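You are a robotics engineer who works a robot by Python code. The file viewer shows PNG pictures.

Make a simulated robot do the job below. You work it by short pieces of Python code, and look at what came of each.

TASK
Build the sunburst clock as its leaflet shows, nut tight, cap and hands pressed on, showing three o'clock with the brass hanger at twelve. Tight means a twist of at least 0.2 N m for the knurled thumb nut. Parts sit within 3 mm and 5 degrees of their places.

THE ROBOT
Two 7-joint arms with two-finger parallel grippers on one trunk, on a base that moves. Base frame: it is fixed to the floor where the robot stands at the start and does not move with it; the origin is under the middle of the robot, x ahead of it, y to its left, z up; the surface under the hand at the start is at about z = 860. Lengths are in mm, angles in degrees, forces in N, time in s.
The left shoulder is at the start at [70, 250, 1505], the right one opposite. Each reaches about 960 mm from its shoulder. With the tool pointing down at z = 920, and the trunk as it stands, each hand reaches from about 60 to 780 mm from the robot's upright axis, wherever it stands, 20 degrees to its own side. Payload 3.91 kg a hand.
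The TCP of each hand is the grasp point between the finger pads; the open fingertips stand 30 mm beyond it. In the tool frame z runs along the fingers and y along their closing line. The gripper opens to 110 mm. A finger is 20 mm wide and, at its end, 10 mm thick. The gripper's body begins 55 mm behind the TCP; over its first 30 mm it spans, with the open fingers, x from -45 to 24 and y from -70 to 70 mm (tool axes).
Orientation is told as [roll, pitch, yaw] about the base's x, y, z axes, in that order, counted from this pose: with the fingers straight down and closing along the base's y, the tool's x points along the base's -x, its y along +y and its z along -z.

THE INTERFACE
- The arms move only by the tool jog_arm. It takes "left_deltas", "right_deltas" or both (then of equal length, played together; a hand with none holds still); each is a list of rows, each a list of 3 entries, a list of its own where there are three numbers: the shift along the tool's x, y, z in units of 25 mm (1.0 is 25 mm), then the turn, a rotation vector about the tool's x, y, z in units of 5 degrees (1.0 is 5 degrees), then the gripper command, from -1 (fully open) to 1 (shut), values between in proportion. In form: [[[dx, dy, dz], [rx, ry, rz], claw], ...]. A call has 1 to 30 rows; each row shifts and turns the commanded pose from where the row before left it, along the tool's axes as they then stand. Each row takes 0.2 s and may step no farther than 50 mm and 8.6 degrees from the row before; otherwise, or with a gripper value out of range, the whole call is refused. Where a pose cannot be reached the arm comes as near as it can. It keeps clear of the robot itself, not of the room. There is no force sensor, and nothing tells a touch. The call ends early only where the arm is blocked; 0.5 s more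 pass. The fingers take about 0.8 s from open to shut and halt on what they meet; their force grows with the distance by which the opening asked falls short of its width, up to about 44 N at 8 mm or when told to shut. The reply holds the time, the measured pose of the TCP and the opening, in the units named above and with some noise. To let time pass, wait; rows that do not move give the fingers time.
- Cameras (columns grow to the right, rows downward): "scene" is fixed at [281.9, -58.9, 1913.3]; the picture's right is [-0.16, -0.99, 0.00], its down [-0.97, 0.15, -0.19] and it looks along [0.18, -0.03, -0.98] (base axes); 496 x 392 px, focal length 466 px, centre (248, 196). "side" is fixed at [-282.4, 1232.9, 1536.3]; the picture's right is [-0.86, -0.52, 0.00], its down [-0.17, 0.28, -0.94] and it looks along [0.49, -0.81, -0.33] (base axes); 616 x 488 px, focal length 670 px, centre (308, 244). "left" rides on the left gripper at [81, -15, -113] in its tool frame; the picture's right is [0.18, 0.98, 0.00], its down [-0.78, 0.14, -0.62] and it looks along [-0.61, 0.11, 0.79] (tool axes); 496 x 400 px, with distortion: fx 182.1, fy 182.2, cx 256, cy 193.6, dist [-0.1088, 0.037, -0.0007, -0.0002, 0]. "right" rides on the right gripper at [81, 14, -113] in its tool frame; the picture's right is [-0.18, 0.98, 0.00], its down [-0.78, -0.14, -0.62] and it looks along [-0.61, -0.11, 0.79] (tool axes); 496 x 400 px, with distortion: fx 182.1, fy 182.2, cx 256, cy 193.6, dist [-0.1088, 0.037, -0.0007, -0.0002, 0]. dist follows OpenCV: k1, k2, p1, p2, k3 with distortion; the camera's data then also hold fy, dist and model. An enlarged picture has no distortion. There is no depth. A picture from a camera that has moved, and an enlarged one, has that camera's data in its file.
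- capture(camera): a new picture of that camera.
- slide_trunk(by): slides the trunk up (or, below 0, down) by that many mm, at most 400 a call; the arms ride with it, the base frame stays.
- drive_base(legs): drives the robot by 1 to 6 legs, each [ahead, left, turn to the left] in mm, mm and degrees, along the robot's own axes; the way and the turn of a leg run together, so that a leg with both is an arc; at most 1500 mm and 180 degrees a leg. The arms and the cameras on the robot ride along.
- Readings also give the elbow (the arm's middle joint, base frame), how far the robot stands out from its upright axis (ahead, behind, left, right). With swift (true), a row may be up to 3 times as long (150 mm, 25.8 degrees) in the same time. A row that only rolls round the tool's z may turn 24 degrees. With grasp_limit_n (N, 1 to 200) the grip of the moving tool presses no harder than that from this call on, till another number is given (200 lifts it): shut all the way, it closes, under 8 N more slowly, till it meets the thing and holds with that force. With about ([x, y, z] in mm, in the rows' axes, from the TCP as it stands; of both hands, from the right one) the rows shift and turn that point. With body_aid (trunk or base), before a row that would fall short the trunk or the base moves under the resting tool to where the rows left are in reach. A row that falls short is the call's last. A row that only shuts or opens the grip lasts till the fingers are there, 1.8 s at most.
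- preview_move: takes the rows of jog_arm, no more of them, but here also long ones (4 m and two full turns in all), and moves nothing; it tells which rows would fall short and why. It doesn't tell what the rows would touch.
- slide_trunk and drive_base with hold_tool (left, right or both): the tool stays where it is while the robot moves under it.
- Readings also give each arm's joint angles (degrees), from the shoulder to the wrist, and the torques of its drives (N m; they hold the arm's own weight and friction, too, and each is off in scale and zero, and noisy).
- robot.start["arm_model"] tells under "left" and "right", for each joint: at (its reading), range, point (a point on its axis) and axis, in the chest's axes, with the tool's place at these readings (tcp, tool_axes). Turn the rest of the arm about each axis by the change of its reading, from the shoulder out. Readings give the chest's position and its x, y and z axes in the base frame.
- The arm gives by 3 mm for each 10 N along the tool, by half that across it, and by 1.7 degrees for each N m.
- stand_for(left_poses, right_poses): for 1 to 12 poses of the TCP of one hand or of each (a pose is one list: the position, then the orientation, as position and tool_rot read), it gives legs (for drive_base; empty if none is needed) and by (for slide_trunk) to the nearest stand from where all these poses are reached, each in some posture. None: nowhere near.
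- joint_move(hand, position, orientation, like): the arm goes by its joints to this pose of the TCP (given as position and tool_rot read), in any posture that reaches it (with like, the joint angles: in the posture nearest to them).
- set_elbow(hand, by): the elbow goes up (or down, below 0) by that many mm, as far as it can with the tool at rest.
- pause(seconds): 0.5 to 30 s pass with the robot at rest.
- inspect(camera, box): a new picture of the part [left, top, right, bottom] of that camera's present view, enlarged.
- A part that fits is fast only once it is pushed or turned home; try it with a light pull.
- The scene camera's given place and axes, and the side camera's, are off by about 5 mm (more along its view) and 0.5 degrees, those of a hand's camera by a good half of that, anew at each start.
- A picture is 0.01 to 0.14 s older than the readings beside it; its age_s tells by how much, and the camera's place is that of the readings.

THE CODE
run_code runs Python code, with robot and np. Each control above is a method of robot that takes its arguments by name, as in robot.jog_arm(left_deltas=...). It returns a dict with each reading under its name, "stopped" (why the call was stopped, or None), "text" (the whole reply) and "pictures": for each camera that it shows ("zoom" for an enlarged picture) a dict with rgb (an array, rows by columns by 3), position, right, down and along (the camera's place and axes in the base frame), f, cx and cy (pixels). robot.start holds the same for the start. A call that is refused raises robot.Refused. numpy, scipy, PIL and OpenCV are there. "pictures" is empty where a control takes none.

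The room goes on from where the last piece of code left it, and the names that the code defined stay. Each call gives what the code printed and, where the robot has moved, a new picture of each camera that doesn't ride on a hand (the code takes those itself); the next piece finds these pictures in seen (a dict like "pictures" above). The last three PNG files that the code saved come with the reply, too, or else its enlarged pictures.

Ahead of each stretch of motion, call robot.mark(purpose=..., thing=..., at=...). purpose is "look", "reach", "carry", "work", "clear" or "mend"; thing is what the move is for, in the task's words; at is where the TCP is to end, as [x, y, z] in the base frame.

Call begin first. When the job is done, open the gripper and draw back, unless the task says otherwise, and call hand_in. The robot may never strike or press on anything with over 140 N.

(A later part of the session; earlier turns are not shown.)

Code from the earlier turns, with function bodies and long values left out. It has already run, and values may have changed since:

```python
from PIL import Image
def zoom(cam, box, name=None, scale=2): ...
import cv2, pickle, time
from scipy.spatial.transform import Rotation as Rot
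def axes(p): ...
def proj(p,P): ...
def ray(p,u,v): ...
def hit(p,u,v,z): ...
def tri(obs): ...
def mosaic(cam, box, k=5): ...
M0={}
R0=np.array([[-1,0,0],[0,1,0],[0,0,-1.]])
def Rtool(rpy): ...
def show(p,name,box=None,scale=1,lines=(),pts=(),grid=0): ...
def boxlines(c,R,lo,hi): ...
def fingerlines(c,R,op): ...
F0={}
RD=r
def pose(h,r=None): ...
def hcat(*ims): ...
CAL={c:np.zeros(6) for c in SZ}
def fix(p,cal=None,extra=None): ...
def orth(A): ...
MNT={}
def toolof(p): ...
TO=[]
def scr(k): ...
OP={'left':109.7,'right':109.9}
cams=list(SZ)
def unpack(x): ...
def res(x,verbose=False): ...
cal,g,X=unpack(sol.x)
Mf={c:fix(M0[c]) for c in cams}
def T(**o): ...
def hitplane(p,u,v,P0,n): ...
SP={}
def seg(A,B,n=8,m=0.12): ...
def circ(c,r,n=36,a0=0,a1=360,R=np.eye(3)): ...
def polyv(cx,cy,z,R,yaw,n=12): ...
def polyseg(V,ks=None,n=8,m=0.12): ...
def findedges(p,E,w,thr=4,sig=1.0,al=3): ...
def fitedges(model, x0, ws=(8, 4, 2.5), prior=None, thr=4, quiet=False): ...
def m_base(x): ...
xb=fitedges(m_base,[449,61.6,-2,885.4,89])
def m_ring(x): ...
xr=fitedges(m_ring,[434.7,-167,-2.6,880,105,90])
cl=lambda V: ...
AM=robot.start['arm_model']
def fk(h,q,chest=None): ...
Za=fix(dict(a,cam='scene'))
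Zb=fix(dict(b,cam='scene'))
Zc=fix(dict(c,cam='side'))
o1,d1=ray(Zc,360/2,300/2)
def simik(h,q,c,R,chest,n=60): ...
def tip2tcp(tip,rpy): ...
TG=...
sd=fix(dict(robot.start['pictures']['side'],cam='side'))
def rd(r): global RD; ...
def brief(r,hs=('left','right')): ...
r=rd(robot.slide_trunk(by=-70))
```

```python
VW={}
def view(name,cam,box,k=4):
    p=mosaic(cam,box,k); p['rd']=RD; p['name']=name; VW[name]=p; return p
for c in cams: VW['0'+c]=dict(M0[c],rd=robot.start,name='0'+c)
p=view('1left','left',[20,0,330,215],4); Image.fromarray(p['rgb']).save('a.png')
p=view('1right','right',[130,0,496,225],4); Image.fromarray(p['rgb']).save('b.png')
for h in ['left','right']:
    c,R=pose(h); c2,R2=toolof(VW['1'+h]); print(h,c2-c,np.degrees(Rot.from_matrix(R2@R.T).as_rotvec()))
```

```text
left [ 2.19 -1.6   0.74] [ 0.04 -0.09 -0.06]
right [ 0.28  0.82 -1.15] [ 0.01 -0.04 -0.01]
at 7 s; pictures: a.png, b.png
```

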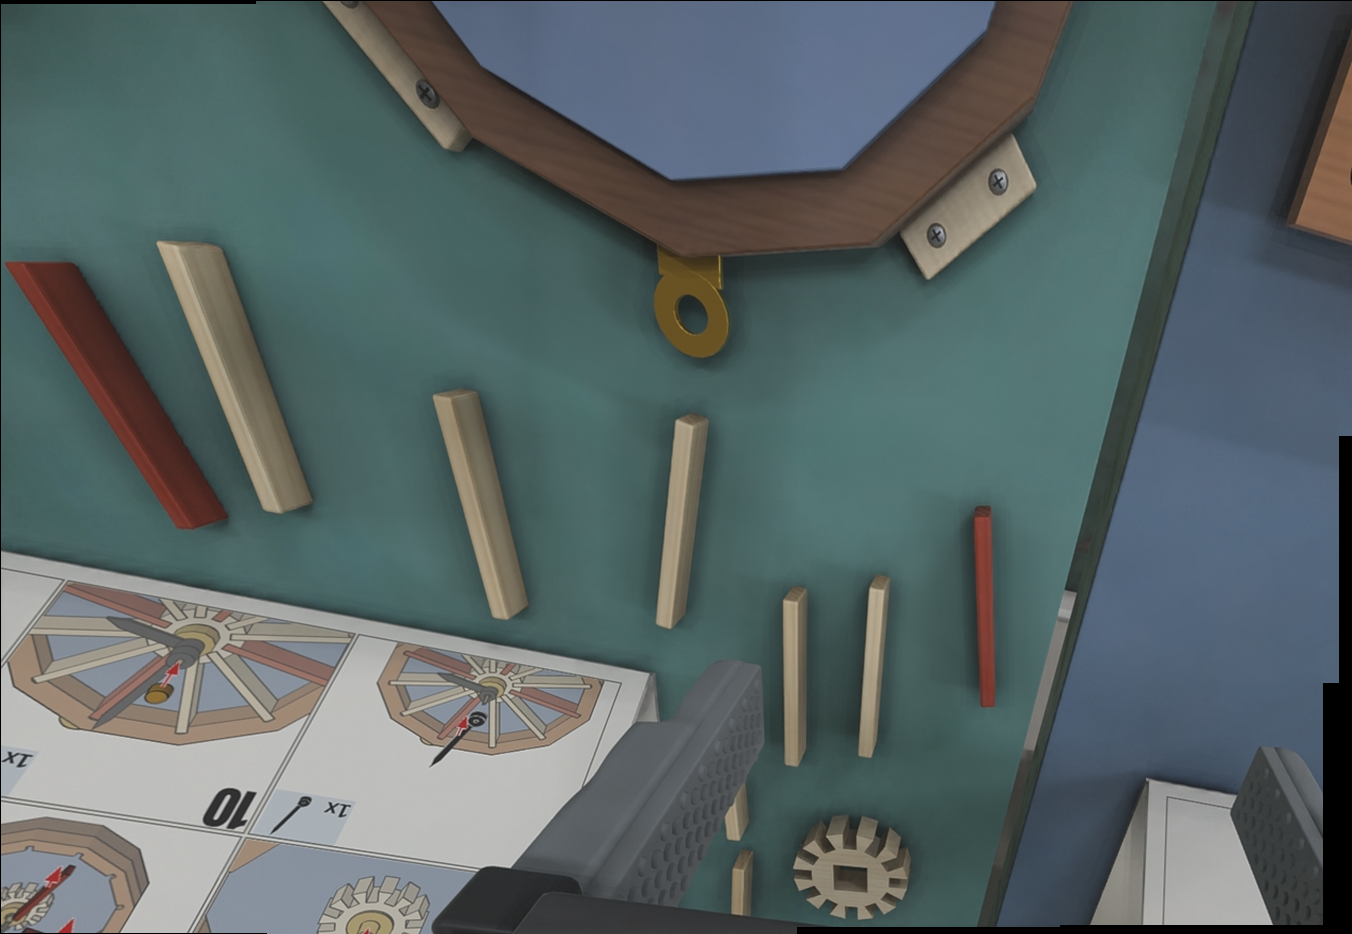

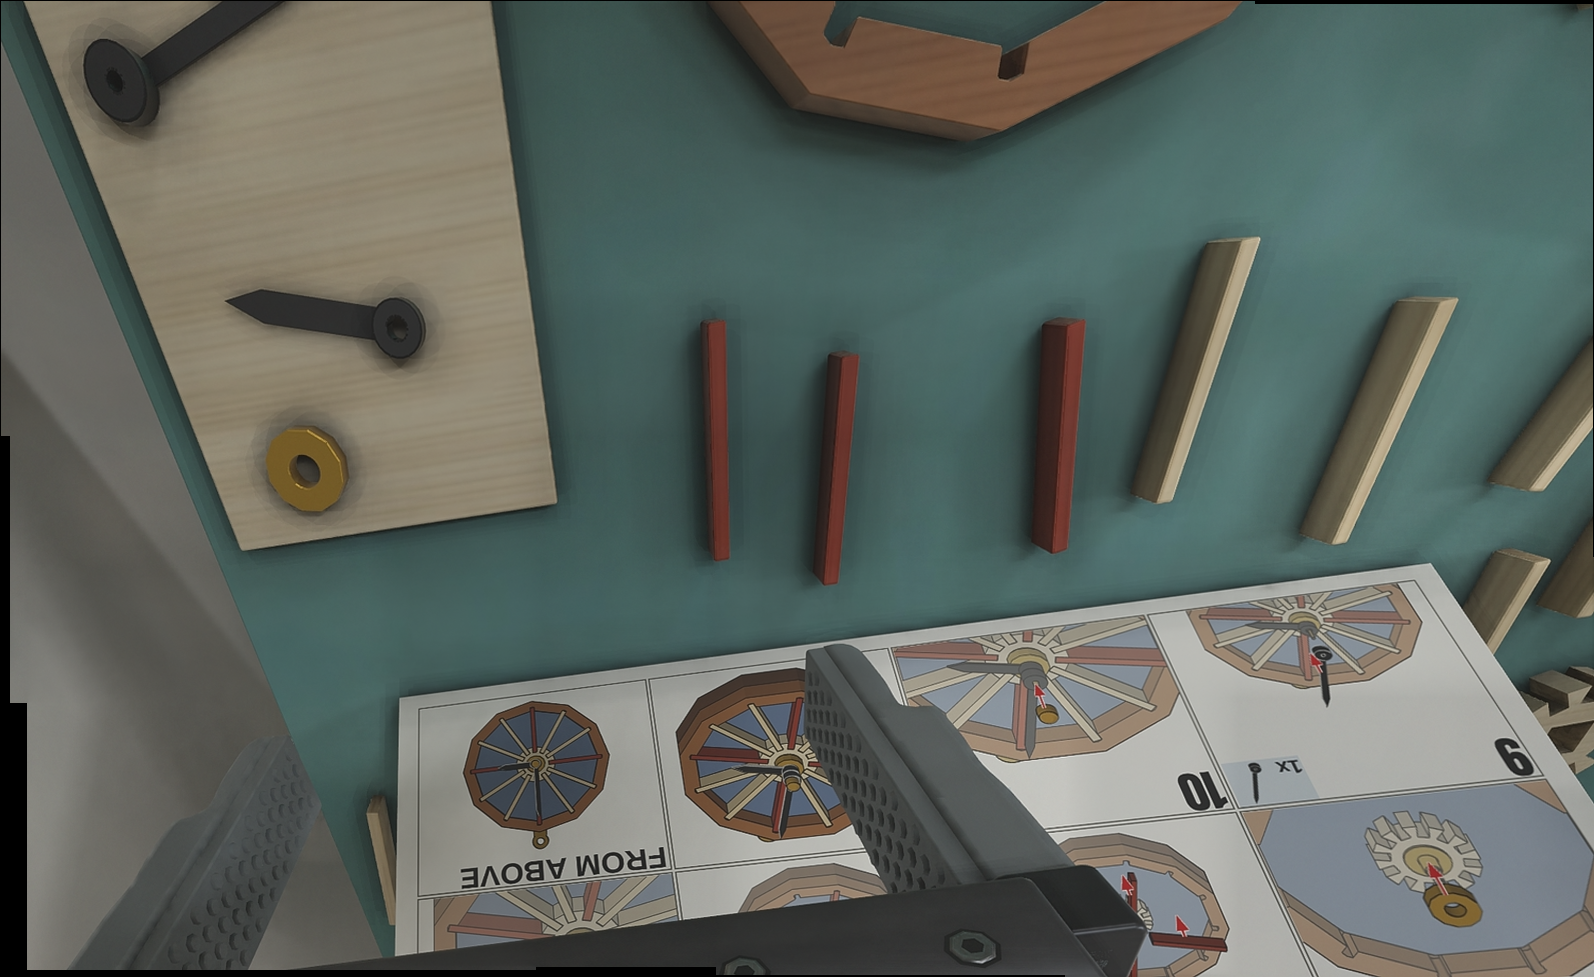

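```python
from scipy.sparse import lil_matrix
def Rz(a): return Rot.from_euler('z',a,degrees=True).as_matrix()
def prism_edges(V2,z0,z1):
    # convex polygon V2 (n,2) counter-clockwise; returns list of (A,B,n1,n2)
    n=len(V2); E=[]; N=[]
    for i in range(n):
        d=V2[(i+1)%n]-V2[i]; N.append(np.array([d[1],-d[0],0])/np.linalg.norm(d))
    for i in range(n):
        a,b=V2[i],V2[(i+1)%n]
        E.append((np.r_[a,z1],np.r_[b,z1],np.array([0,0,1.]),N[i])); E.append((np.r_[a,z0],np.r_[b,z0],np.array([0,0,-1.]),N[i])); E.append((np.r_[a,z0],np.r_[a,z1],N[i-1],N[i]))
    return E
def rect(x,y,yaw,L,Wd): return (np.array([[L,Wd],[-L,Wd],[-L,-Wd],[L,-Wd]])/2)@Rz(yaw)[:2,:2].T+[x,y]
def sil(E,o,mg=0.0):
    out=[]
    for i,(A,B,n1,n2) in enumerate(E):
        d=o-(A+B)/2; d/=np.linalg.norm(d)
        if (d@n1)*(d@n2)<0 and min(abs(d@n1),abs(d@n2))>mg: out.append(i)
    return out
def raybox(o,P,lo,hi):
    d=P-o; d=np.where(np.abs(d)<1e-9,1e-9,d); t1=(np.array(lo)-o)/d; t2=(np.array(hi)-o)/d
    tn=np.minimum(t1,t2).max(1); tf=np.maximum(t1,t2).min(1); return (tn<tf)&(tf>0)&(tn<0.999)
def gripmask(p,P,op=None):
    # True where the gripper hides P from its own camera
    if p['cam'] not in('left','right'): return np.zeros(len(P),bool)
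    c,R=toolof(p); h=p['cam']; op=p['rd'][h+'_opening'] if op is None else op
    o=R.T@(fix(p)['position']-c); Q=(P-c)@R
    m=raybox(o,Q,[-46,-72,-110],[25,72,-53])
    for s in(1,-1):
        a,b=sorted([s*(op/2-1),s*(op/2+11.5)]); m|=raybox(o,Q,[-11.5,a,-60],[11.5,b,31.5])
        a,b=sorted([s*(op/2-1),s*(op/2+18)]); m|=raybox(o,Q,[-12,a,-60],[12,b,5])
    return m
# better nominal mount (noise of the first reading removed as far as known)
for h,s in(('left',-1),('right',1)):
    MNT[h]=(np.array([81,14.5*s,-112.7]),MNT[h][1])
A_=(MNT['left'][1]+MNT['right'][1]*np.array([[-1,1,-1],[1,-1,1],[1,-1,1]]))/2
MNT['left']=(MNT['left'][0],orth(A_)); MNT['right']=(MNT['right'][0],orth(A_)*np.array([[-1,1,-1],[1,-1,1],[1,-1,1]])); print(MNT)
PAR={'plate':xb.copy(),'base':np.array([105.3,881.6]),'ring0':xr.copy(),'tray':np.array([484.1,-366.5,-2.3,865.7,258.2,123]),'spk':np.array([75,5.,16]),'zt':np.array([860.]),'g':g.copy()}
for k in SP: PAR[k]=SP[k].copy()
for c in cams: PAR['cal'+c]=CAL[c].copy()
def F_plate(P,ks=None): cx,cy,yaw,z,R=P['plate']; return polyseg(polyv(cx,cy,z,R,yaw),ks)
def F_base(P,ks=None): cx,cy,yaw,z,R=P['plate']; return polyseg(polyv(cx,cy,P['base'][1],P['base'][0],yaw),ks)
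def F_ringo(P,ks=None,key='ring0'): cx,cy,yaw,z,R,Ri=P[key]; return polyseg(polyv(cx,cy,z,R,yaw),ks)
def F_ringi(P,ks=None,key='ring0'): cx,cy,yaw,z,R,Ri=P[key]; return polyseg(polyv(cx,cy,z,Ri,yaw),ks,m=0.2)
def F_tray(P,ks=None): x,y,yaw,z,L,Wd=P['tray']; return polyseg(np.c_[rect(x,y,yaw,L,Wd),np.full(4,z)],ks,n=16,m=0.05)
def spk_edges(P,k): return prism_edges(rect(*P[k],*P['spk'][:2]),P['zt'][0],P['zt'][0]+P['spk'][2])
def F_spk(P,k,ids):
    E=spk_edges(P,k); return np.vstack([seg(E[i][0],E[i][1],8 if np.linalg.norm(E[i][0]-E[i][1])>30 else 2,0.12 if np.linalg.norm(E[i][0]-E[i][1])>30 else 0.35) for i in ids])
FE=[] # features: dict(view, fn, keys, sig)
def addf(v,fn,keys,sig=0.5,tag=''): FE.append(dict(v=v,fn=fn,keys=list(keys),sig=sig,tag=tag))
def vfix(v,P=None):
    P=P or PAR; p=VW[v]; q=fix(p,{p['cam']:P['cal'+p['cam']]})
    if 'd'+v in P:
        d=P['d'+v]; Rr=Rot.from_rotvec(np.radians(d[:3])).as_matrix(); c=toolof(p)[0]
        q['position']=c+Rr@(q['position']-c)+d[3:]
        for kx in('right','down','along'): q[kx]=Rr@q[kx]
    return q
def vtool(v,P=None):
    P=P or PAR; c,R=toolof(VW[v])
    if 'd'+v in P: d=P['d'+v]; return c+d[3:],Rot.from_rotvec(np.radians(d[:3])).as_matrix()@R
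    return c,R
def away(V,o,inner=False):
    # polygon edges whose side face is hidden from o (so the top edge is the outline)
    c=V.mean(0); out=[]
    for k in range(len(V)):
        m=(V[k]+V[(k+1)%len(V)])/2; nrm=(m-c)*(-1 if inner else 1); d=o-m
        if nrm@d/np.linalg.norm(nrm)/np.linalg.norm(d)<-0.01: out.append(k)
    return out
def add_std(v,spokes=(),plate=True,ring=True,tray=True,base=True):
    o=vfix(v)['position']; P=PAR
    if plate:
        ks=away(polyv(*P['plate'][[0,1,3,4,2]]),o); ks=list(range(12)) if VW[v]['cam']=='scene' else ks
        ks2=[k for k in range(12) if k not in ks]
        if ks: addf(v,lambda P,ks=ks:F_plate(P,ks),['plate'],tag='plate')
    if ring:
        ks=away(polyv(*P['ring0'][[0,1,3,4,2]]),o)
        if ks: addf(v,lambda P,ks=ks:F_ringo(P,ks),['ring0'],tag='ringo')
        ks=away(polyv(*P['ring0'][[0,1,3,5,2]]),o,True)
        if ks: addf(v,lambda P,ks=ks:F_ringi(P,ks),['ring0'],tag='ringi')
    if tray:
        x,y,yaw,z,L,Wd=P['tray']; ks=away(np.c_[rect(x,y,yaw,L,Wd),np.full(4,z)],o)
        if ks: addf(v,lambda P,ks=ks:F_tray(P,ks),['tray'],tag='tray')
    for k in spokes:
        ids=sil(spk_edges(P,k),o); addf(v,lambda P,k=k,ids=ids:F_spk(P,k,ids),[k,'spk','zt'],sig=0.8,tag=k)
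def detect(w,sel=None):
    for f in FE:
        if sel is not None and not sel(f): continue
        p=vfix(f['v']); E=f['fn'](PAR); front=((E[:,:3]-p['position'])@p['along'])>20
        q,nn,ok=findedges(p,E,w); ok&=front
        if not f.get('nomask'): ok&=~gripmask(VW[f['v']],E[:,:3])
        f.update(q=q,nn=nn,ok=ok)
def fres(f,P):
    return (((proj(vfix(f['v'],P),f['fn'](P)[:,:3])-f['q'])*f['nn']).sum(1)/f['sig'])[f['ok']]
EX=[] # extra residual blocks: (fn(P), keys)
PRI={}
def solve(free=None,iters=6,sel=None,verbose=False):
    keys=[k for k in PAR if free is None or k in free]; off={};n=0
    for k in keys: off[k]=n; n+=len(PAR[k])
    blocks=[(lambda P,f=f:fres(f,P),f['keys']+['cal'+VW[f['v']]['cam'],'d'+f['v']],True) for f in FE if f['ok'].sum()>0 and (sel is None or sel(f))]
    blocks+=[(fn,ks,False) for fn,ks in EX]+[(lambda P,k=k:(P[k]-PRI[k][0])/PRI[k][1],[k],False) for k in PRI]
    blocks=[b for b in blocks if any(k in off for k in b[1])]
    for it in range(iters):
        H=np.eye(n)*1e-4; gq=np.zeros(n)
        for fn,ks,rob in blocks:
            r0=fn(PAR); w=1/(1+(r0/1.5)**2) if rob else np.ones(len(r0)); idx=[];Jc=[]
            for k in dict.fromkeys(ks):
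                if k not in off: continue
                for j in range(len(PAR[k])):
                    s=PAR[k][j]; PAR[k][j]=s+1e-3; Jc.append((fn(PAR)-r0)/1e-3); PAR[k][j]=s; idx.append(off[k]+j)
            Jc=np.array(Jc).T; H[np.ix_(idx,idx)]+=Jc.T@(Jc*w[:,None]); gq[idx]+=Jc.T@(w*r0)
        dx=-np.linalg.solve(H,gq)
        for k in keys: PAR[k]=PAR[k]+dx[off[k]:off[k]+len(PAR[k])]
        if np.abs(dx).max()<0.005: break
    sdv=np.sqrt(np.diag(np.linalg.inv(H))); solve.sd={k:sdv[off[k]:off[k]+len(PAR[k])] for k in keys}
    for c in cams: CAL[c]=PAR['cal'+c].copy()
for c in cams: PRI['cal'+c]=(np.zeros(6),np.array([.5,.5,.5,5,5,10]) if c in('scene','side') else np.array([.3,.3,.3,3,3,4]))
PRI['g']=(np.array([24,25,45,-62,10,30.]),np.array([2,5,5,5,.7,.5]))
HP2={h:toolof(F0[h]) for h in('left','right')}
def tool_res(P,items,HPx):
    g=P['g']; out=[]
    for p,h,(k,a),uv,s in items:
        if k=='s': Q=np.array([g[0],np.sign(a)*g[abs(a)],g[3]])
        elif k=='p': Q=np.array([a[0]*g[4],a[1]*OP[h]/2,g[5]])
        else: Q=a
        c,R=HPx[h]; out+=list((proj(fix(p,{p['cam']:P['cal'+p['cam']]}),c+R@Q)[0]-uv)/s)
    return np.array(out)
for c in cams:
    it=[t for t in TO if t[0]['cam']==c]; EX.append((lambda P,it=it:tool_res(P,it,HP2),['g','cal'+c]))
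def addview(v,s=(0.15,1.5)):
    PAR['d'+v]=np.zeros(6); PRI['d'+v]=(np.zeros(6),np.repeat(s,3))
for v in['0left','0right']: addview(v,(0.03,0.3))
for v in['1left','1right']: addview(v)
allsp=[k for k in SP if k!='L8']
add_std('0scene',allsp); add_std('0side',['R1','L1','L5','L6','L7','R3','R4'])
add_std('0left',['R1','L1','L2','L4','L5','L6','L7','R2','R3'],ring=False,tray=False); add_std('0right',['R2','L7','L6','L5','L2','L1'])
add_std('1left',['R1','L1','L2','L5','L6','L7','R2'],ring=False,tray=False); add_std('1right',['R4','R3','R2','L7','L6'],plate=False)
t0=time.time()
for w in(10,5,3):
    detect(w); solve(iters=5)
print(time.time()-t0)
def report(keys=None):
    for k in keys or PAR: print(k,PAR[k],' sd',solve.sd.get(k))
def stats(sel=None):
    for v in VW:
        s=[(f['tag'],int(f['ok'].sum()),round(float(np.median(np.abs(fres(f,PAR)*f['sig']))),2)) for f in FE if f['v']==v and f['ok'].sum() and (sel is None or sel(f))]
        if s: print(v,s)
report(); stats()
```

```text
{'left': (array([  81. ,  -14.5, -112.7]), array([[ 0.18,  0.98, -0.  ],
       [-0.78,  0.14, -0.62],
       [-0.61,  0.11,  0.79]])), 'right': (array([  81. ,   14.5, -112.7]), array([[-0.18,  0.98,  0.  ],
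       [-0.78, -0.14, -0.62],
       [-0.61, -0.11,  0.79]]))}
23.706993579864502
plate [448.28  62.5   -2.08 884.73  89.16]  sd [0.28 0.18 0.09 0.47 0.06]
base [105.3 881.6]  sd [100. 100.]
ring0 [ 434.45 -166.89   -2.53  878.76  105.62   89.91]  sd [0.27 0.19 0.07 0.48 0.07 0.06]
tray [ 484.28 -366.7    -2.04  865.77  258.92  123.32]  sd [0.29 0.28 0.04 0.49 0.21 0.13]
spk [74.62  5.47 15.18]  sd [0.06 0.04 0.06]
zt [858.46]  sd [0.48]
g [ 22.23  25.12  45.7  -62.57   9.32  29.47]  sd [0.25 0.1  0.15 0.44 0.14 0.4 ]
R1 [646.46 160.55  10.4 ]  sd [0.33 0.23 0.12]
L1 [679.3  118.45  -0.61]  sd [0.33 0.23 0.12]
L2 [689.61  86.74  -0.28]  sd [0.33 0.22 0.13]
L3 [737.    58.12   1.79]  sd [0.39 0.26 0.26]
L4 [829.76  57.37  -4.17]  sd [0.43 0.27 0.21]
L5 [634.66  45.78 -11.73]  sd [0.3  0.2  0.11]
L6 [641.58 -23.21   0.12]  sd [0.3  0.19 0.11]
L7 [614.8  -91.66  -1.58]  sd [0.29 0.19 0.11]
R2 [ 626.93 -131.6     8.95]  sd [0.29 0.2  0.11]
R3 [ 624.   -208.97   -2.13]  sd [0.3  0.22 0.13]
R4 [ 607.5  -250.6    -0.98]  sd [0.3  0.24 0.15]
L8 [ 768.97 -426.89  -10.22]  sd [100. 100. 100.]
calscene [ 0.35  0.38 -0.26 -0.71 -2.61 15.61]  sd [0.05 0.04 0.03 0.71 0.76 0.6 ]
calside [-0.04 -0.2   0.04 -0.35 -0.59  1.17]  sd [0.02 0.03 0.02 1.01 0.68 1.02]
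calleft [ 0.01 -0.23 -0.05  1.11 -1.35 -1.15]  sd [0.06 0.05 0.04 0.11 0.29 0.41]
calright [ 0.23  0.27 -0.23  3.39  0.95  5.28]  sd [0.04 0.04 0.04 0.11 0.27 0.4 ]
d0left [-0.01 -0.    0.   -0.22  0.07  0.33]  sd [0.03 0.03 0.03 0.25 0.22 0.24]
d0right [ 0.01  0.01  0.01 -0.08 -0.18 -0.11]  sd [0.03 0.03 0.03 0.23 0.23 0.22]
d1left [-0.05 -0.01  0.07 -1.41 -0.14 -0.8 ]  sd [0.06 0.08 0.04 0.32 0.24 0.32]
d1right [ 0.02 -0.08 -0.01 -0.56 -0.38  0.24]  sd [0.05 0.08 0.03 0.35 0.27 0.24]
0scene [('plate', 96, 0.07), ('ringo', 64, 0.08), ('ringi', 32, 0.07), ('tray', 31, 0.06), ('R1', 16, 0.1), ('L1', 17, 0.13), ('L2', 16, 0.09), ('L3', 24, 0.69), ('L4', 16, 0.16), ('L5', 19, 0.15), ('L6', 24, 0.16), ('L7', 24, 0.13), ('R2', 24, 0.34), ('R3', 24, 0.33), ('R4', 24, 0.3)]
0side [('plate', 48, 0.06), ('ringo', 44, 0.08), ('ringi', 48, 0.07), ('tray', 31, 0.06), ('R1', 24, 0.25), ('L1', 24, 0.11), ('L5', 24, 0.18), ('L6', 24, 0.5), ('L7', 24, 0.39), ('R3', 24, 0.16), ('R4', 24, 0.12)]
0left [('plate', 13, 0.11), ('R1', 24, 0.26), ('L1', 24, 0.23), ('L2', 24, 0.17), ('L4', 24, 0.23), ('L5', 24, 0.26), ('L6', 24, 0.07), ('L7', 24, 0.23), ('R2', 24, 0.09), ('R3', 22, 0.23)]
0right [('ringo', 40, 0.07), ('ringi', 31, 0.11), ('tray', 64, 0.04), ('R2', 22, 0.1), ('L7', 21, 0.3), ('L6', 24, 0.15), ('L5', 24, 0.15), ('L2', 24, 0.14), ('L1', 24, 0.19)]
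1left [('plate', 10, 0.1), ('R1', 24, 0.2), ('L1', 23, 0.2), ('L2', 24, 0.21), ('L5', 24, 0.31), ('L6', 24, 0.15), ('L7', 24, 0.37), ('R2', 24, 0.27)]
1right [('ringo', 8, 0.15), ('ringi', 8, 0.1), ('tray', 25, 0.04), ('R4', 24, 0.49), ('R3', 24, 0.26), ('R2', 23, 0.24), ('L7', 20, 0.25), ('L6', 24, 0.47)]
at 7 s; pictures: none, as the robot has not moved
```

```python
from scipy.ndimage import uniform_filter1d
def rpyof(R): return Rot.from_matrix(R@R0.T).as_euler('xyz',degrees=True)
def campose(h):
    p=dict(robot.capture(camera=h)['pictures'][h],cam=h); return toolof(p)
OPC={'left':110.,'right':110.}
def plan(start,wps,win=2.5):
    # start: 7-vector x y z roll pitch yaw opening; wps: list of (7-vector, mm per row[, deg per row[, least rows]])
    ts=[0.];Q=[np.array(start,float)]
    for w in wps:
        q=np.array(w[0],float); v=w[1]; wv=w[2] if len(w)>2 and w[2] else 7.5; mn=w[3] if len(w)>3 else 0.05
        ang=np.degrees((Rot.from_matrix(Rtool(q[3:6])@Rtool(Q[-1][3:6]).T)).magnitude()); ang=max(ang,abs(q[5]-Q[-1][5]))
        ts.append(ts[-1]+max(np.linalg.norm(q[:3]-Q[-1][:3])/v,ang/wv,mn)); Q.append(q)
    Tt=ts[-1]+win; n=max(1,int(np.ceil(Tt-0.15))); N=40
    t=np.arange(-win-2,Tt+win+2,1/N); Y=np.array([np.interp(t,ts,[q[i] for q in Q]) for i in range(7)]).T
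    if win>0: Y=uniform_filter1d(Y,max(1,int(win*N)),axis=0,mode='nearest')
    tt=np.linspace(0,Tt,n+1)-win/2; out=np.array([np.interp(tt,t,Y[:,i]) for i in range(7)]).T
    out[0]=Q[0]; out[-1]=Q[-1]; return out
def rows(path):
    out=[]
    for a,b in zip(path[:-1],path[1:]):
        Ra,Rb=Rtool(a[3:6]),Rtool(b[3:6])
        out.append([(Ra.T@(b[:3]-a[:3])/25).tolist(),(np.degrees(Rot.from_matrix(Ra.T@Rb).as_rotvec())/5).tolist(),float(np.clip(1-b[6]/55,-1,1))])
    return out
CMD={}
def est(h,v=None,yawnear=None):
    c,R=vtool(v) if v else campose(h); e=np.r_[c,rpyof(R),OPC[h]]
    yn=yawnear if yawnear is not None else (CMD[h][5] if h in CMD else 0); e[5]+=360*round((yn-e[5])/360); return e
def run(paths,quiet=False,**kw):
    rw={h:rows(p) for h,p in paths.items()}; n=max(len(x) for x in rw.values())
    for h in rw: rw[h]+=[[[0,0,0],[0,0,0],rw[h][-1][2]]]*(n-len(rw[h]))
    for i in range(0,n,30):
        r=rd(robot.jog_arm(**{h+'_deltas':x[i:i+30] for h,x in rw.items()},**kw))
        if r['stopped']: print('STOPPED',r['stopped']); break
    for h,p in paths.items(): CMD[h]=p[-1].copy(); OPC[h]=p[-1][6]
    if not quiet: print(n,'rows'); brief(r,list(paths))
    return r
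def prev(paths):
    for h,p in paths.items():
        rw=rows(p); print(h,len(rw),robot.preview_move(**{h+'_deltas':rw[:30]})['text'])
def Q(tip,rpy,op):
    c,R=tip2tcp(tip,rpy); return np.r_[c,rpy,op]
cx,cy,yaw,z,Ro,Ri=PAR['ring0']; a=yaw-75; rm=(Ro+Ri)/2*np.cos(np.radians(15))
gp=np.array([cx+rm*np.cos(np.radians(a)),cy+rm*np.sin(np.radians(a))]); print(gp,a+90)
s=est('right','1right'); print(s)
pa=plan(s,[(Q([*gp,z+35],[0,0,a+90],40),40)]); prev({'right':pa})
r=run({'right':pa}); print(CMD['right'],est('right'))
p=view('2right','right',[150,0,496,225],4); Image.fromarray(p['rgb']).save('a.png')
```

```text
[ 454.84 -259.09] 12.471054423483821
[ 626.34 -314.02 1047.53    0.15   -0.03   -0.01  110.  ]
right 8 every row is in reach
8 rows
t 9.7 stopped None chest [146.6, 55.2, 1432.9] out [531.0, 290.0, 521.0, 624.0]
  right [453.7, -257.4, 943.7] [-0.3, 0.2, 12.4] op 39.9 q [-15.3, 46.9, -21.9, 126.1, 33.4, -88.8, 27.0] el [161.4, -481.7, 1161.6] tq [1.06, 9.0, 5.53, 4.5, 0.1, 0.0, 0.06]
[ 454.84 -259.09  943.76    0.      0.     12.47   40.  ] [ 454.83 -255.84  944.47   -0.29    0.     12.67   40.  ]
at 10 s; pictures: scene, side, a.png
```

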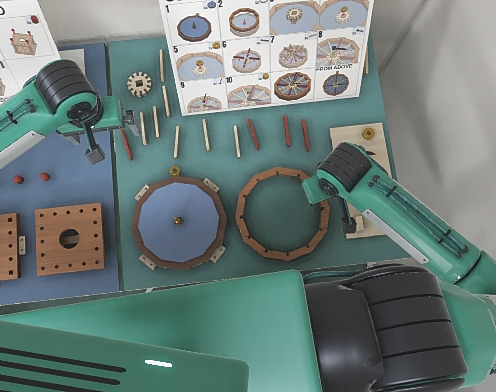

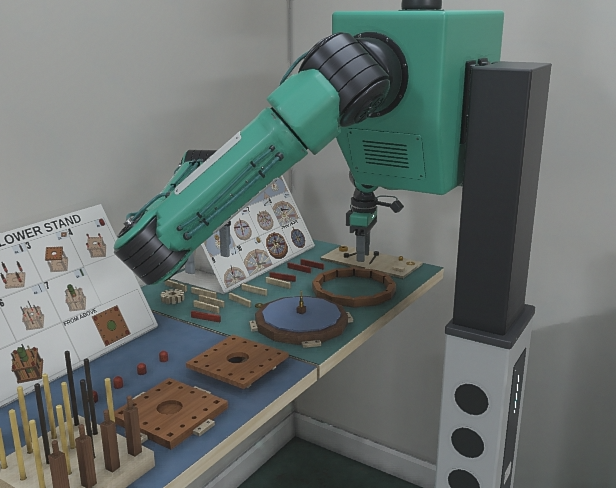

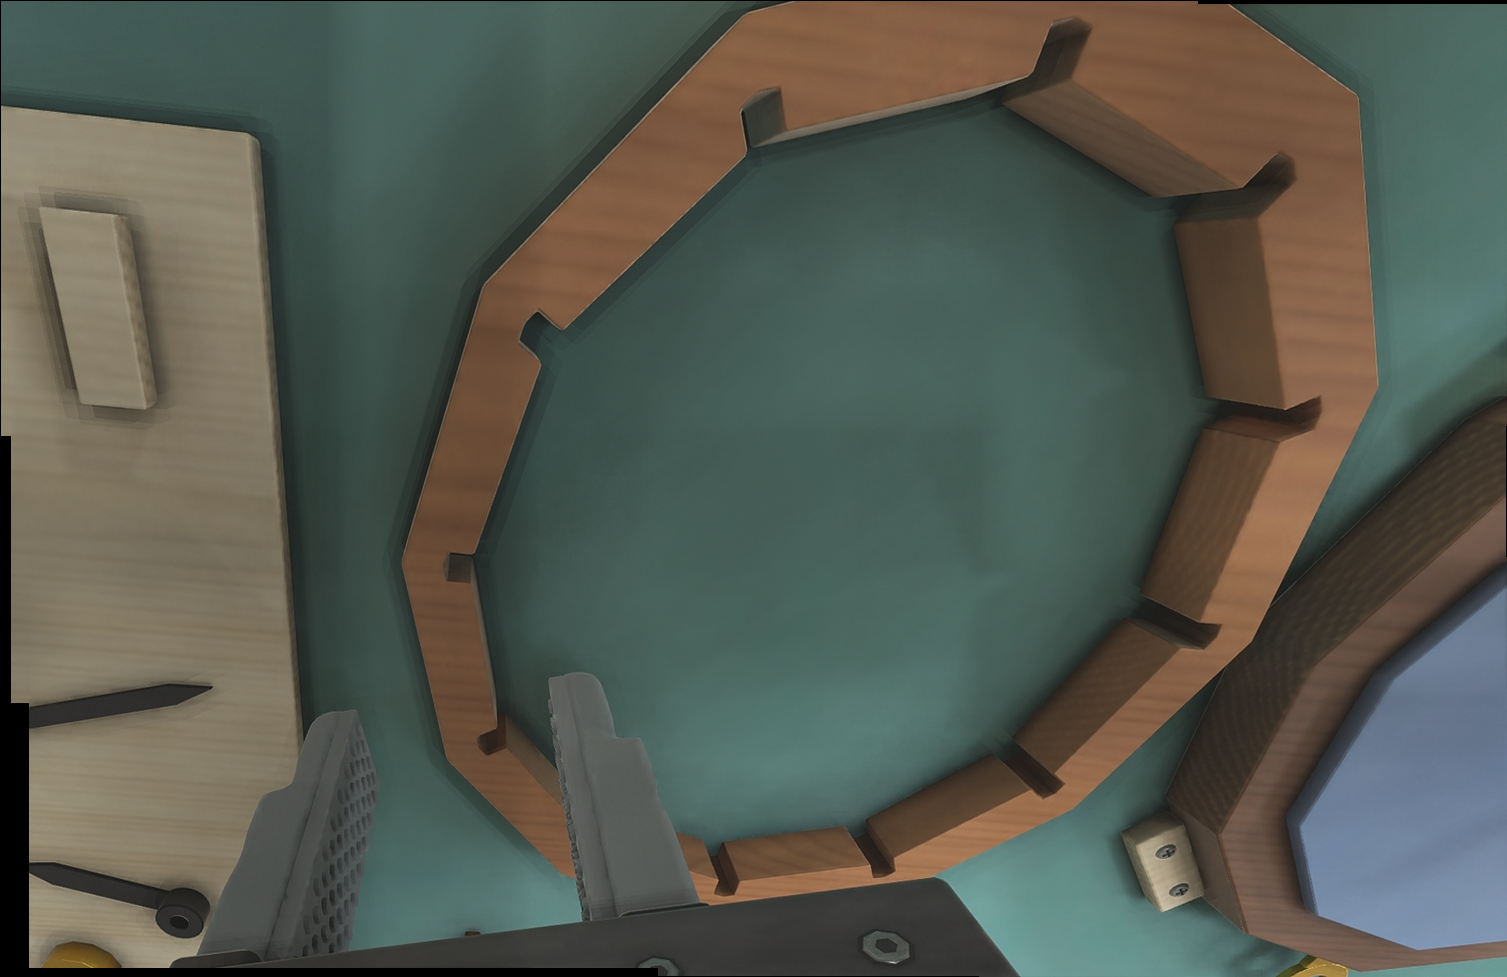

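```python
HIST=[('right',[10.2,36.6,-9.6,111.4,40.7,-111.0,21.5],[8.0,8.6,6.6,3.85,.05,.03,.05]),('left',[50.5,28.5,-60.9,85.2,55.4,-93.6,46.6],[19.0,2.66,6.0,4.1,-.03,-.05,.1]),('left',[41.7,31.2,-64.0,109.9,51.0,-99.4,65.7],[14.7,2.7,5.33,4.35,-.1,0,.1])]
def greg(h,q):
    c,R,P,A=fk(h,q); pts=[((P[1]+P[3])/2,3),((P[3]+P[5])/2,4),(P[5],4),(P[3],3)]
    Y=np.zeros((7,4))
    for j,(p,n) in enumerate(pts):
        for i in range(n): Y[i,j]=A[i]@np.cross((p-P[i])/1000,[0,0,9.81])
    return Y
Y=np.vstack([greg(h,q)[:4] for h,q,t in HIST]); tq=np.concatenate([t[:4] for h,q,t in HIST]); mm=np.linalg.lstsq(Y,tq,rcond=1e-3)[0]; print(mm,(Y@mm-tq))
print('now',greg('right',RD['right_joint angles'])@mm,RD['right_joint torques'])
def swivel(h,q):
    c,R,P,A=fk(h,q); u=P[5]-P[1]; u/=np.linalg.norm(u); e=P[3]-P[1]; e-=u*(e@u); d=np.array([0,0,-1.]); d-=u*(d@u)
    return np.degrees(np.arctan2(np.cross(d,e)@u,d@e))
print(swivel('right',HIST[0][1]),swivel('right',RD['right_joint angles']),swivel('left',HIST[1][1]),swivel('left',HIST[2][1]))
print(simik('right',[10.3,36.6,-9.6,111.5,40.7,-111.2,21.6],*tip2tcp([454.8,-259,914],[0,0,12.4]),RD['chest position'],200))
addview('2right'); add_std('2right',plate=True)
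for w in(12,5,3): detect(w,lambda f:f['v']=='2right'); solve(['d2right'],4)
report(['d2right']); stats(lambda f:f['v']=='2right')
a=zoom('scene',[400,200,496,392],'a.png'); b=zoom('side',[380,100,580,300],'b.png')
```

```text
[0.96 1.48 1.05 1.91] [ 1.54  0.6  -2.25  0.88 -0.59 -0.15  0.11 -0.4  -0.17 -0.09  0.21 -0.27]
now [2.46 9.54 3.57 5.4  0.   0.   0.  ] [1.06, 9.0, 5.53, 4.5, 0.1, 0.0, 0.06]
-41.99972285512476 -61.22448462481011 61.45835436900653 58.62880802678418
(array([-19.41,  34.11, -10.22, 125.13,  27.69, -96.08,  14.04]), np.float64(4.48919178603554e-05), array([ 119.54, -415.34, 1112.38]))
d2right [ 0.19  0.05 -0.11 -0.51 -1.79 -1.11]  sd [0.03 0.04 0.01 0.07 0.05 0.1 ]
2right [('plate', 12, 0.23), ('ringo', 46, 0.17), ('ringi', 16, 0.19), ('tray', 6, 0.1)]
at 10 s; pictures: a.png, b.png
```

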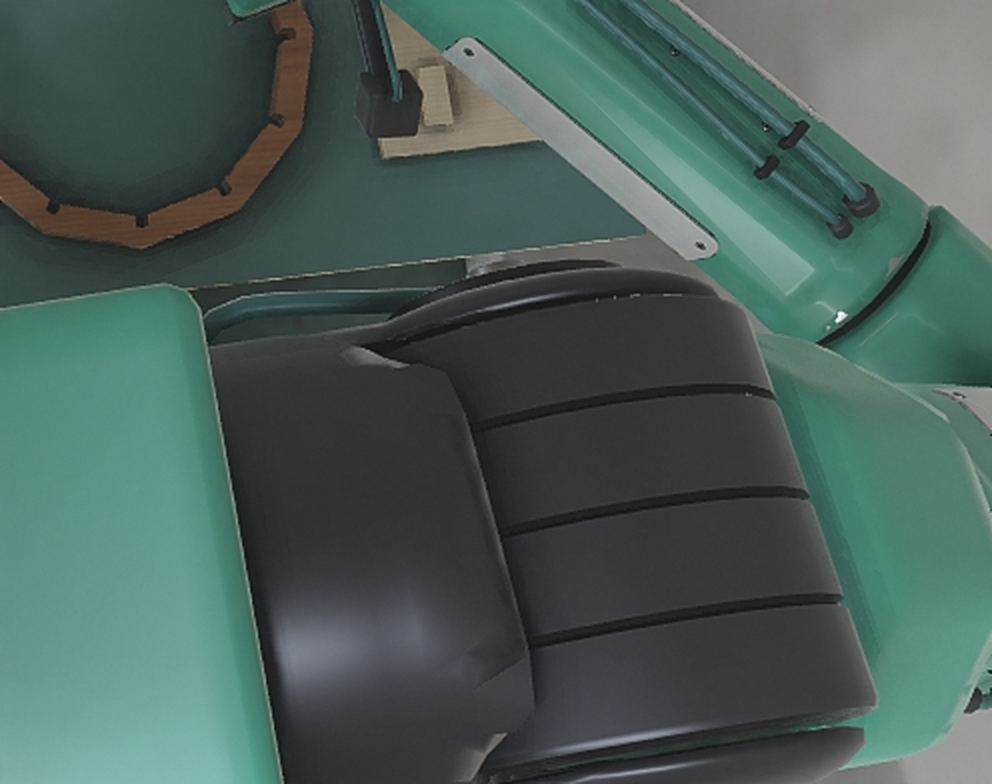

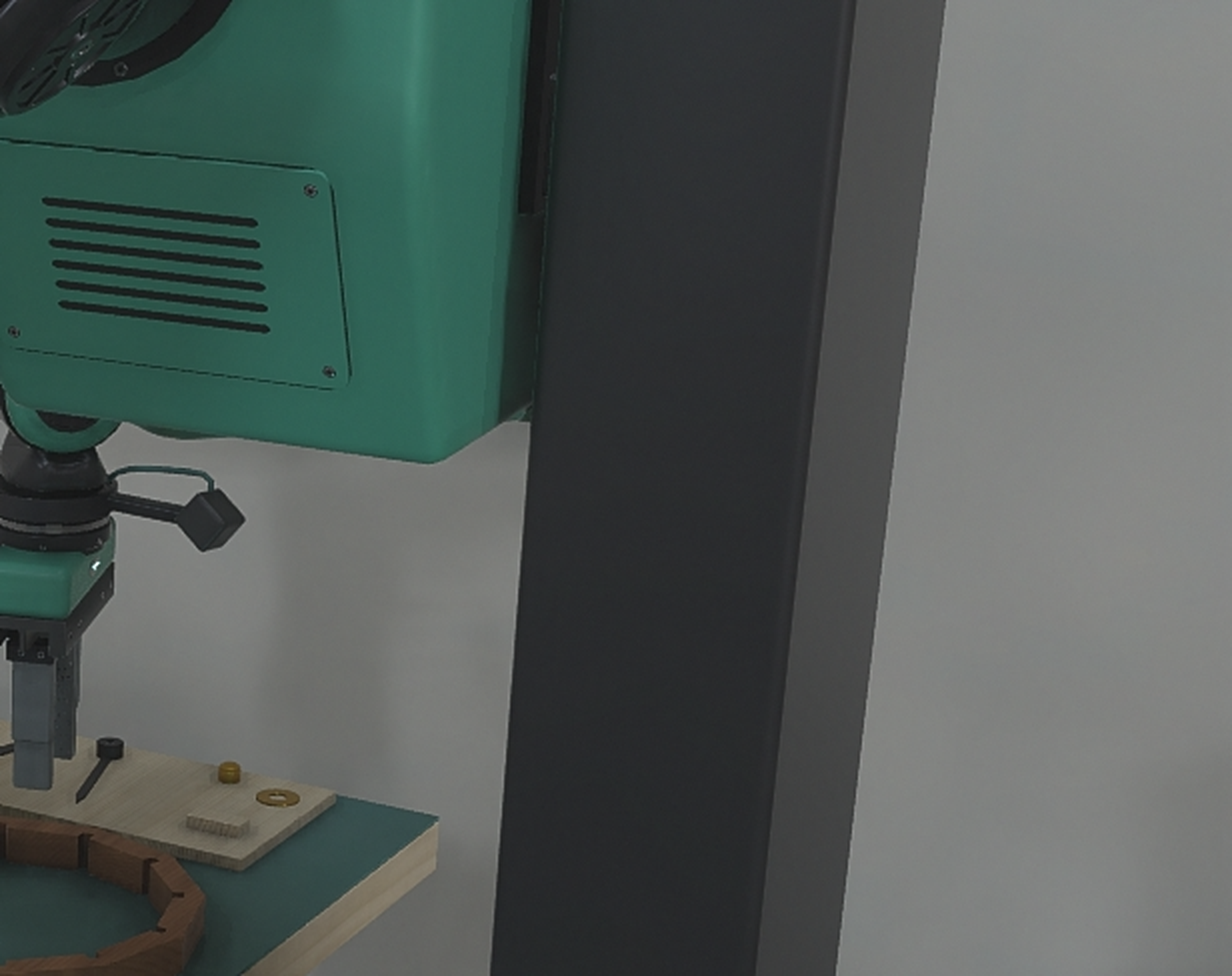

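```python
r=rd(robot.set_elbow(hand='right',by=-65)); brief(r,['right']); print(swivel('right',r['right_joint angles']),r['chest axes'])
print(est('right'))
p=view('3right','right',[150,0,496,225],4)
addview('3right'); add_std('3right',plate=True)
for w in(12,5,3): detect(w,lambda f:f['v']=='3right'); solve(['d3right'],4)
report(['d3right']); stats(lambda f:f['v']=='3right'); print(est('right','3right'),est('right','2right'))
```

```text
t 11.1 stopped None chest [146.5, 55.4, 1433.3] out [531.0, 290.0, 521.0, 510.0]
  right [453.9, -257.2, 943.7] [-0.1, 0.1, 12.4] op 39.9 q [-21.3, 27.3, -5.8, 125.9, 23.1, -99.1, 7.8] el [107.0, -376.6, 1094.6] tq [-0.13, 5.18, 3.45, 5.33, -0.05, -0.03, 0.08]
-37.75434094261874 [[1.0, -0.0001, -0.0023], [0.0001, 1.0, 0.0005], [0.0023, -0.0005, 1.0]]
[ 453.4  -255.64  943.54    0.05    0.1    12.45   40.  ]
d3right [ 0.11 -0.    0.13  1.12 -1.68 -0.31]  sd [0.03 0.04 0.01 0.07 0.05 0.1 ]
3right [('plate', 13, 0.24), ('ringo', 46, 0.16), ('ringi', 16, 0.19), ('tray', 5, 0.1)]
[ 454.52 -257.32  943.22    0.16    0.08   12.58   40.  ] [ 454.32 -257.64  943.36   -0.1     0.01   12.56   40.  ]
at 11 s; pictures: scene, side, 207_zoom.png, 208_zoom.png, 209_zoom.png
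```

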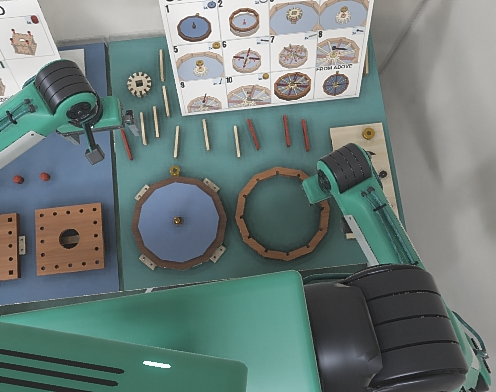

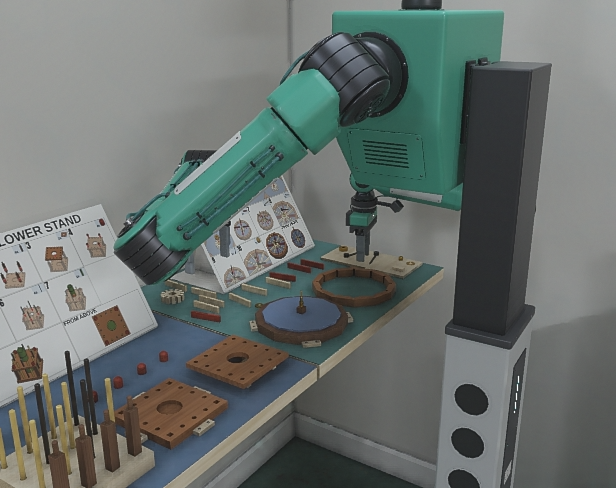

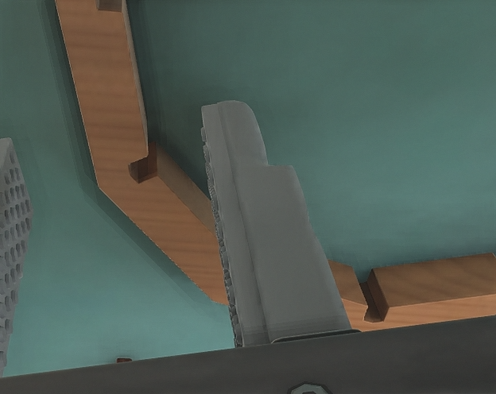

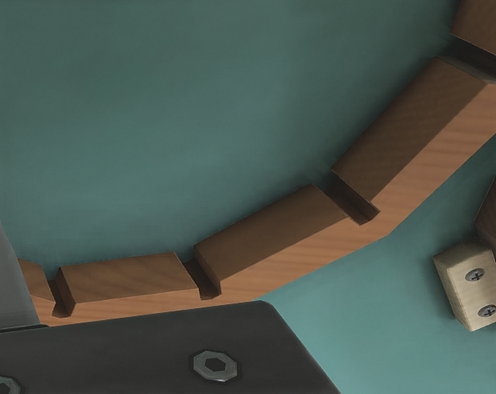

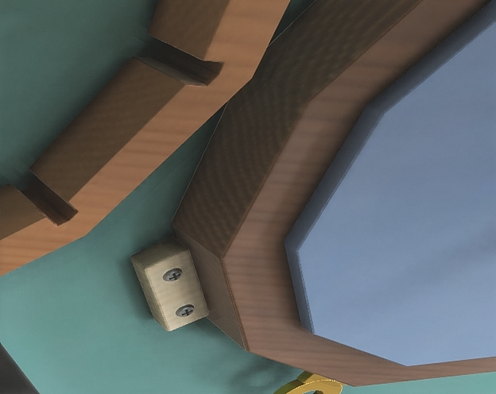

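```python
def addview(v,s=(0.1,0.8)):
    p=VW[v]; c,R=toolof(p); c2,R2=pose(p['cam'],p['rd'])
    m=np.r_[np.degrees(Rot.from_matrix(R2@R.T).as_rotvec()),c2-c]/2
    if 'd'+v not in PAR: PAR['d'+v]=m.copy()
    PRI['d'+v]=(m,np.repeat(s,3))
for v in['0left','0right','1left','1right','2right','3right']: addview(v)
# fixed-camera sightings of the grippers use the same per-view pose as the start views
EX.clear()
def tool_res2(P,items):
    g=P['g']; out=[]
    for p,h,(k,a),uv,s in items:
        op=p['rd'][h+'_opening'] if 'rd' in p else OP[h]
        if k=='s': Qq=np.array([g[0],np.sign(a)*g[abs(a)],g[3]])
        elif k=='p': Qq=np.array([a[0]*g[4],a[1]*op/2,g[5]])
        else: Qq=a
        if p['cam']==h: c,R=toolof(p)
        else:
            c,R=toolof(F0[h]); d=P['d0'+h]; c=c+d[3:]; R=Rot.from_rotvec(np.radians(d[:3])).as_matrix()@R
        out+=list((proj(fix(p,{p['cam']:P['cal'+p['cam']]}),c+R@Qq)[0]-uv)/s)
    return np.array(out)
for k,uv in[((1,-1),(357,711)),((-1,-1),(379,778)),((1,1),(549,678))]: TO.append((VW['2right'],'right',('p',k),uv,2))
def setEX():
    EX.clear()
    for c in cams:
        it=[t for t in TO if t[0]['cam']==c]; EX.append((lambda P,it=it:tool_res2(P,it),['g','cal'+c,'d0left','d0right']))
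setEX()
solve(iters=6); detect(3); solve(iters=4)
report(); stats(lambda f:f['tag'] in('plate','ringo','ringi','tray'))
for fn,k in EX: print(fn(PAR))
def fl(v,op=None):
    h=VW[v]['cam']; return fingerlines(*vtool(v),op or VW[v]['rd'][h+'_opening'])
P=PAR
show(vfix('3right'),'a.png',[200,560,800,975],2,fl('3right')+[cl(polyv(*P['ring0'][[0,1,3,4,2]])),cl(polyv(*P['ring0'][[0,1,3,5,2]]))]);
print(est('right','3right'))
```

```text
plate [448.57  62.32  -2.13 885.55  88.96]  sd [0.43 0.43 0.1  0.59 0.12]
base [105.3 881.6]  sd [100. 100.]
ring0 [ 434.51 -166.56   -2.59  879.44  105.46   89.62]  sd [0.38 0.35 0.07 0.59 0.14 0.11]
tray [ 483.95 -365.99   -2.11  866.49  258.54  123.12]  sd [0.44 0.44 0.06 0.61 0.35 0.18]
spk [74.47  5.48 15.13]  sd [0.11 0.04 0.06]
zt [859.33]  sd [0.61]
g [ 22.22  25.13  45.72 -62.51   9.23  29.48]  sd [0.24 0.09 0.14 0.44 0.12 0.39]
R1 [646.45 159.95  10.31]  sd [0.53 0.52 0.13]
L1 [679.19 117.92  -0.7 ]  sd [0.54 0.49 0.13]
L2 [689.43  86.22  -0.35]  sd [0.53 0.47 0.13]
L3 [736.65  57.62   1.72]  sd [0.59 0.48 0.26]
L4 [829.22  56.78  -4.21]  sd [0.66 0.52 0.2 ]
L5 [634.55  45.39 -11.79]  sd [0.47 0.42 0.12]
L6 [641.34 -23.44   0.05]  sd [0.46 0.38 0.12]
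L7 [614.55 -91.69  -1.65]  sd [0.43 0.35 0.12]
R2 [ 626.6  -131.54    8.88]  sd [0.43 0.35 0.12]
R3 [ 623.59 -208.71   -2.2 ]  sd [0.44 0.36 0.14]
R4 [ 607.08 -250.23   -1.04]  sd [0.44 0.37 0.16]
L8 [ 768.97 -426.89  -10.22]  sd [100. 100. 100.]
calscene [ 0.33  0.38 -0.2  -0.83 -3.07 17.08]  sd [0.04 0.03 0.06 0.73 0.8  1.19]
calside [-0.05 -0.15  0.07 -1.91 -1.34  4.38]  sd [0.02 0.06 0.03 1.67 0.75 2.15]
calleft [-0.   -0.28  0.03  1.22 -1.42 -1.12]  sd [0.08 0.07 0.06 0.15 0.31 0.4 ]
calright [ 0.16  0.24 -0.17  3.46  0.81  5.3 ]  sd [0.05 0.06 0.05 0.14 0.28 0.4 ]
d0left [ 0.02  0.02  0.03 -0.01 -0.65  0.67]  sd [0.06 0.07 0.06 0.47 0.51 0.39]
d0right [-0.01  0.06 -0.01 -0.41  0.61  0.02]  sd [0.05 0.05 0.05 0.41 0.43 0.36]
d1left [-0.03  0.02  0.09 -1.21 -0.77 -0.36]  sd [0.06 0.08 0.06 0.48 0.51 0.39]
d1right [-0.    0.03 -0.03 -0.86  0.14  0.5 ]  sd [0.05 0.07 0.05 0.43 0.41 0.35]
d2right [ 0.08  0.1  -0.14 -0.55 -1.12 -0.49]  sd [0.05 0.06 0.05 0.37 0.37 0.36]
d3right [ 0.01  0.03  0.09  1.05 -1.01  0.3 ]  sd [0.05 0.06 0.05 0.37 0.37 0.36]
0scene [('plate', 96, 0.06), ('ringo', 64, 0.14), ('ringi', 32, 0.11), ('tray', 31, 0.07)]
0side [('plate', 48, 0.04), ('ringo', 44, 0.11), ('ringi', 48, 0.12), ('tray', 31, 0.04)]
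0left [('plate', 13, 0.1)]
0right [('ringo', 40, 0.1), ('ringi', 31, 0.15), ('tray', 64, 0.05)]
1left [('plate', 10, 0.07)]
1right [('ringo', 8, 0.1), ('ringi', 8, 0.01), ('tray', 25, 0.04)]
2right [('plate', 12, 0.2), ('ringo', 46, 0.1), ('ringi', 16, 0.14), ('tray', 6, 0.06)]
3right [('plate', 12, 0.18), ('ringo', 46, 0.12), ('ringi', 16, 0.16), ('tray', 5, 0.11)]
[-0.52 -0.12 -0.32  0.24 -0.43  0.55  0.14  0.25  0.31  0.8  -0.66  0.84  1.9   1.2 ]
[-0.02 -0.21 -0.23  0.27 -0.28 -0.12 -0.01  0.03 -0.13 -0.11  0.89 -0.4   1.08 -0.78  0.65 -0.4   0.49 -0.67]
[ 0.03 -0.3  -0.17  0.15 -0.12  0.1  -0.15  0.29  1.53  0.8  -0.14 -0.47 -1.04  0.58 -0.19 -1.04]
[ 0.3  -0.24  0.17 -0.26  0.28  0.27  0.34  0.02 -0.04 -0.34  0.45  1.7  -0.93 -0.32 -0.9  -0.37  0.46 -0.88  0.54  1.67 -1.67  0.39]
[ 454.45 -256.65  943.84    0.07    0.14   12.54   40.  ]
at 11 s; pictures: a.png
```

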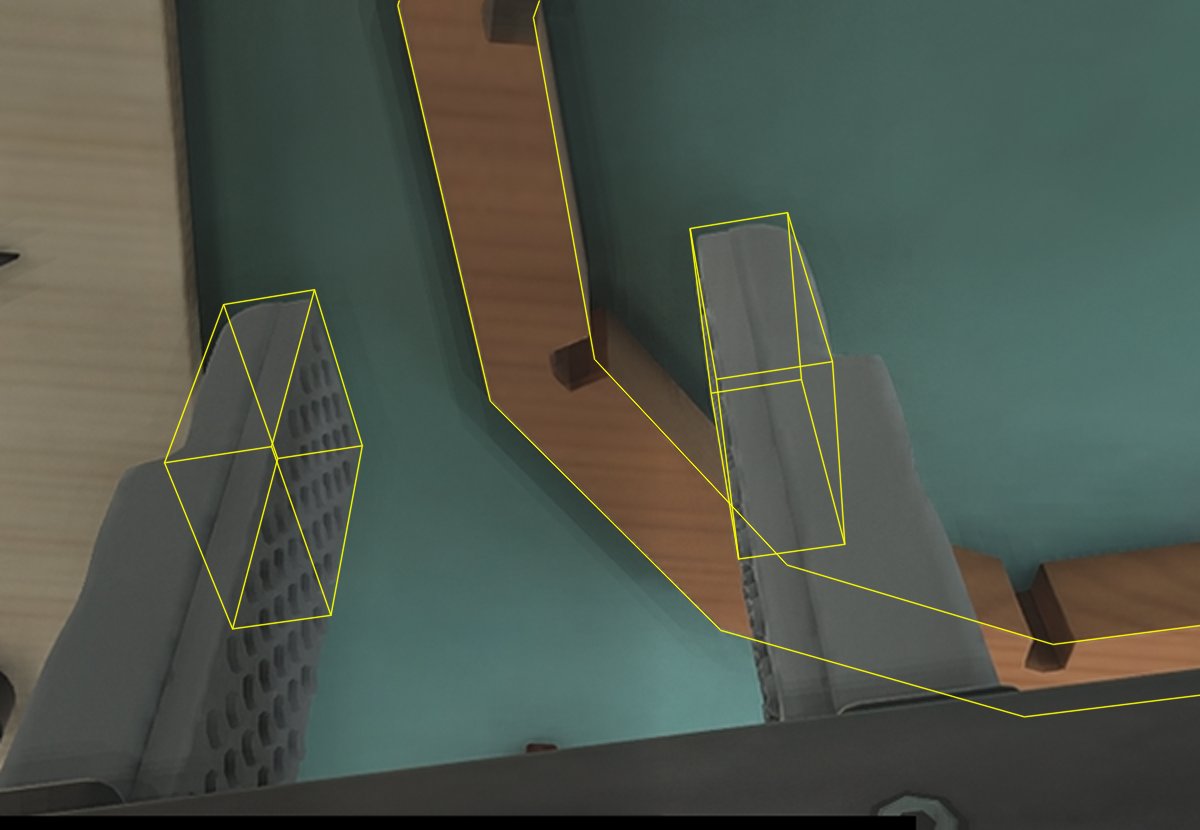

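```python
def grip(h,op,**kw):
    r=rd(robot.jog_arm(**{h+'_deltas':[[[0,0,0],[0,0,0],float(np.clip(1-op/55,-1,1))]]},**kw)); OPC[h]=op; CMD[h][6]=op; return r
def loc(v,h,box,k=4,feats=None,ws=(12,5,3)):
    view(v,h,box,k); addview(v); feats(v)
    for w in ws: detect(w,lambda f:f['v']==v); solve(['d'+v],4)
    e=est(h,v); print(v,'est',e,'sd',solve.sd['d'+v],'\n   cmd',CMD.get(h)); stats(lambda f:f['v']==v); return e
cx,cy,yaw,z,Ro,Ri=PAR['ring0']; a=yaw-75; rm=(Ro+Ri)/2*np.cos(np.radians(15))
gp=np.array([cx+rm*np.cos(np.radians(a)),cy+rm*np.sin(np.radians(a))])
s=est('right','3right')
pa=plan(s,[(Q([*gp,z+5],[0,0,a+90],32),25),(Q([*gp,z-13.5],[0,0,a+90],28),14)],win=1.5)
r=run({'right':pa}); print(swivel('right',r['right_joint angles']))
r=grip('right',0); brief(r,['right'])
p=view('4right','right',[150,0,496,225],4); Image.fromarray(p['rgb']).save('a.png')
```

```text
4 rows
t 12.5 stopped None chest [146.3, 55.6, 1433.3] out [531.0, 290.0, 521.0, 505.0]
  right [454.6, -259.7, 896.4] [-0.1, 0.2, 12.4] op 28.2 q [-21.9, 26.7, -7.5, 119.1, 21.3, -92.0, 6.2] el [98.9, -372.1, 1093.7] tq [0.18, 5.02, 3.97, 5.22, 0.1, -0.03, 0.02]
-38.95043375070165
t 13.1 stopped None chest [146.4, 55.6, 1433.3] out [531.0, 290.0, 521.0, 505.0]
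  right [454.6, -260.0, 896.4] [-0.1, 0.2, 12.4] op 14.3 q [-21.9, 26.7, -7.5, 119.1, 21.3, -92.0, 6.1] el [101.9, -373.1, 1093.5] tq [-0.05, 5.26, 3.8, 5.63, 0.06, 0.1, 0.03]
at 13 s; pictures: scene, side, a.png
```

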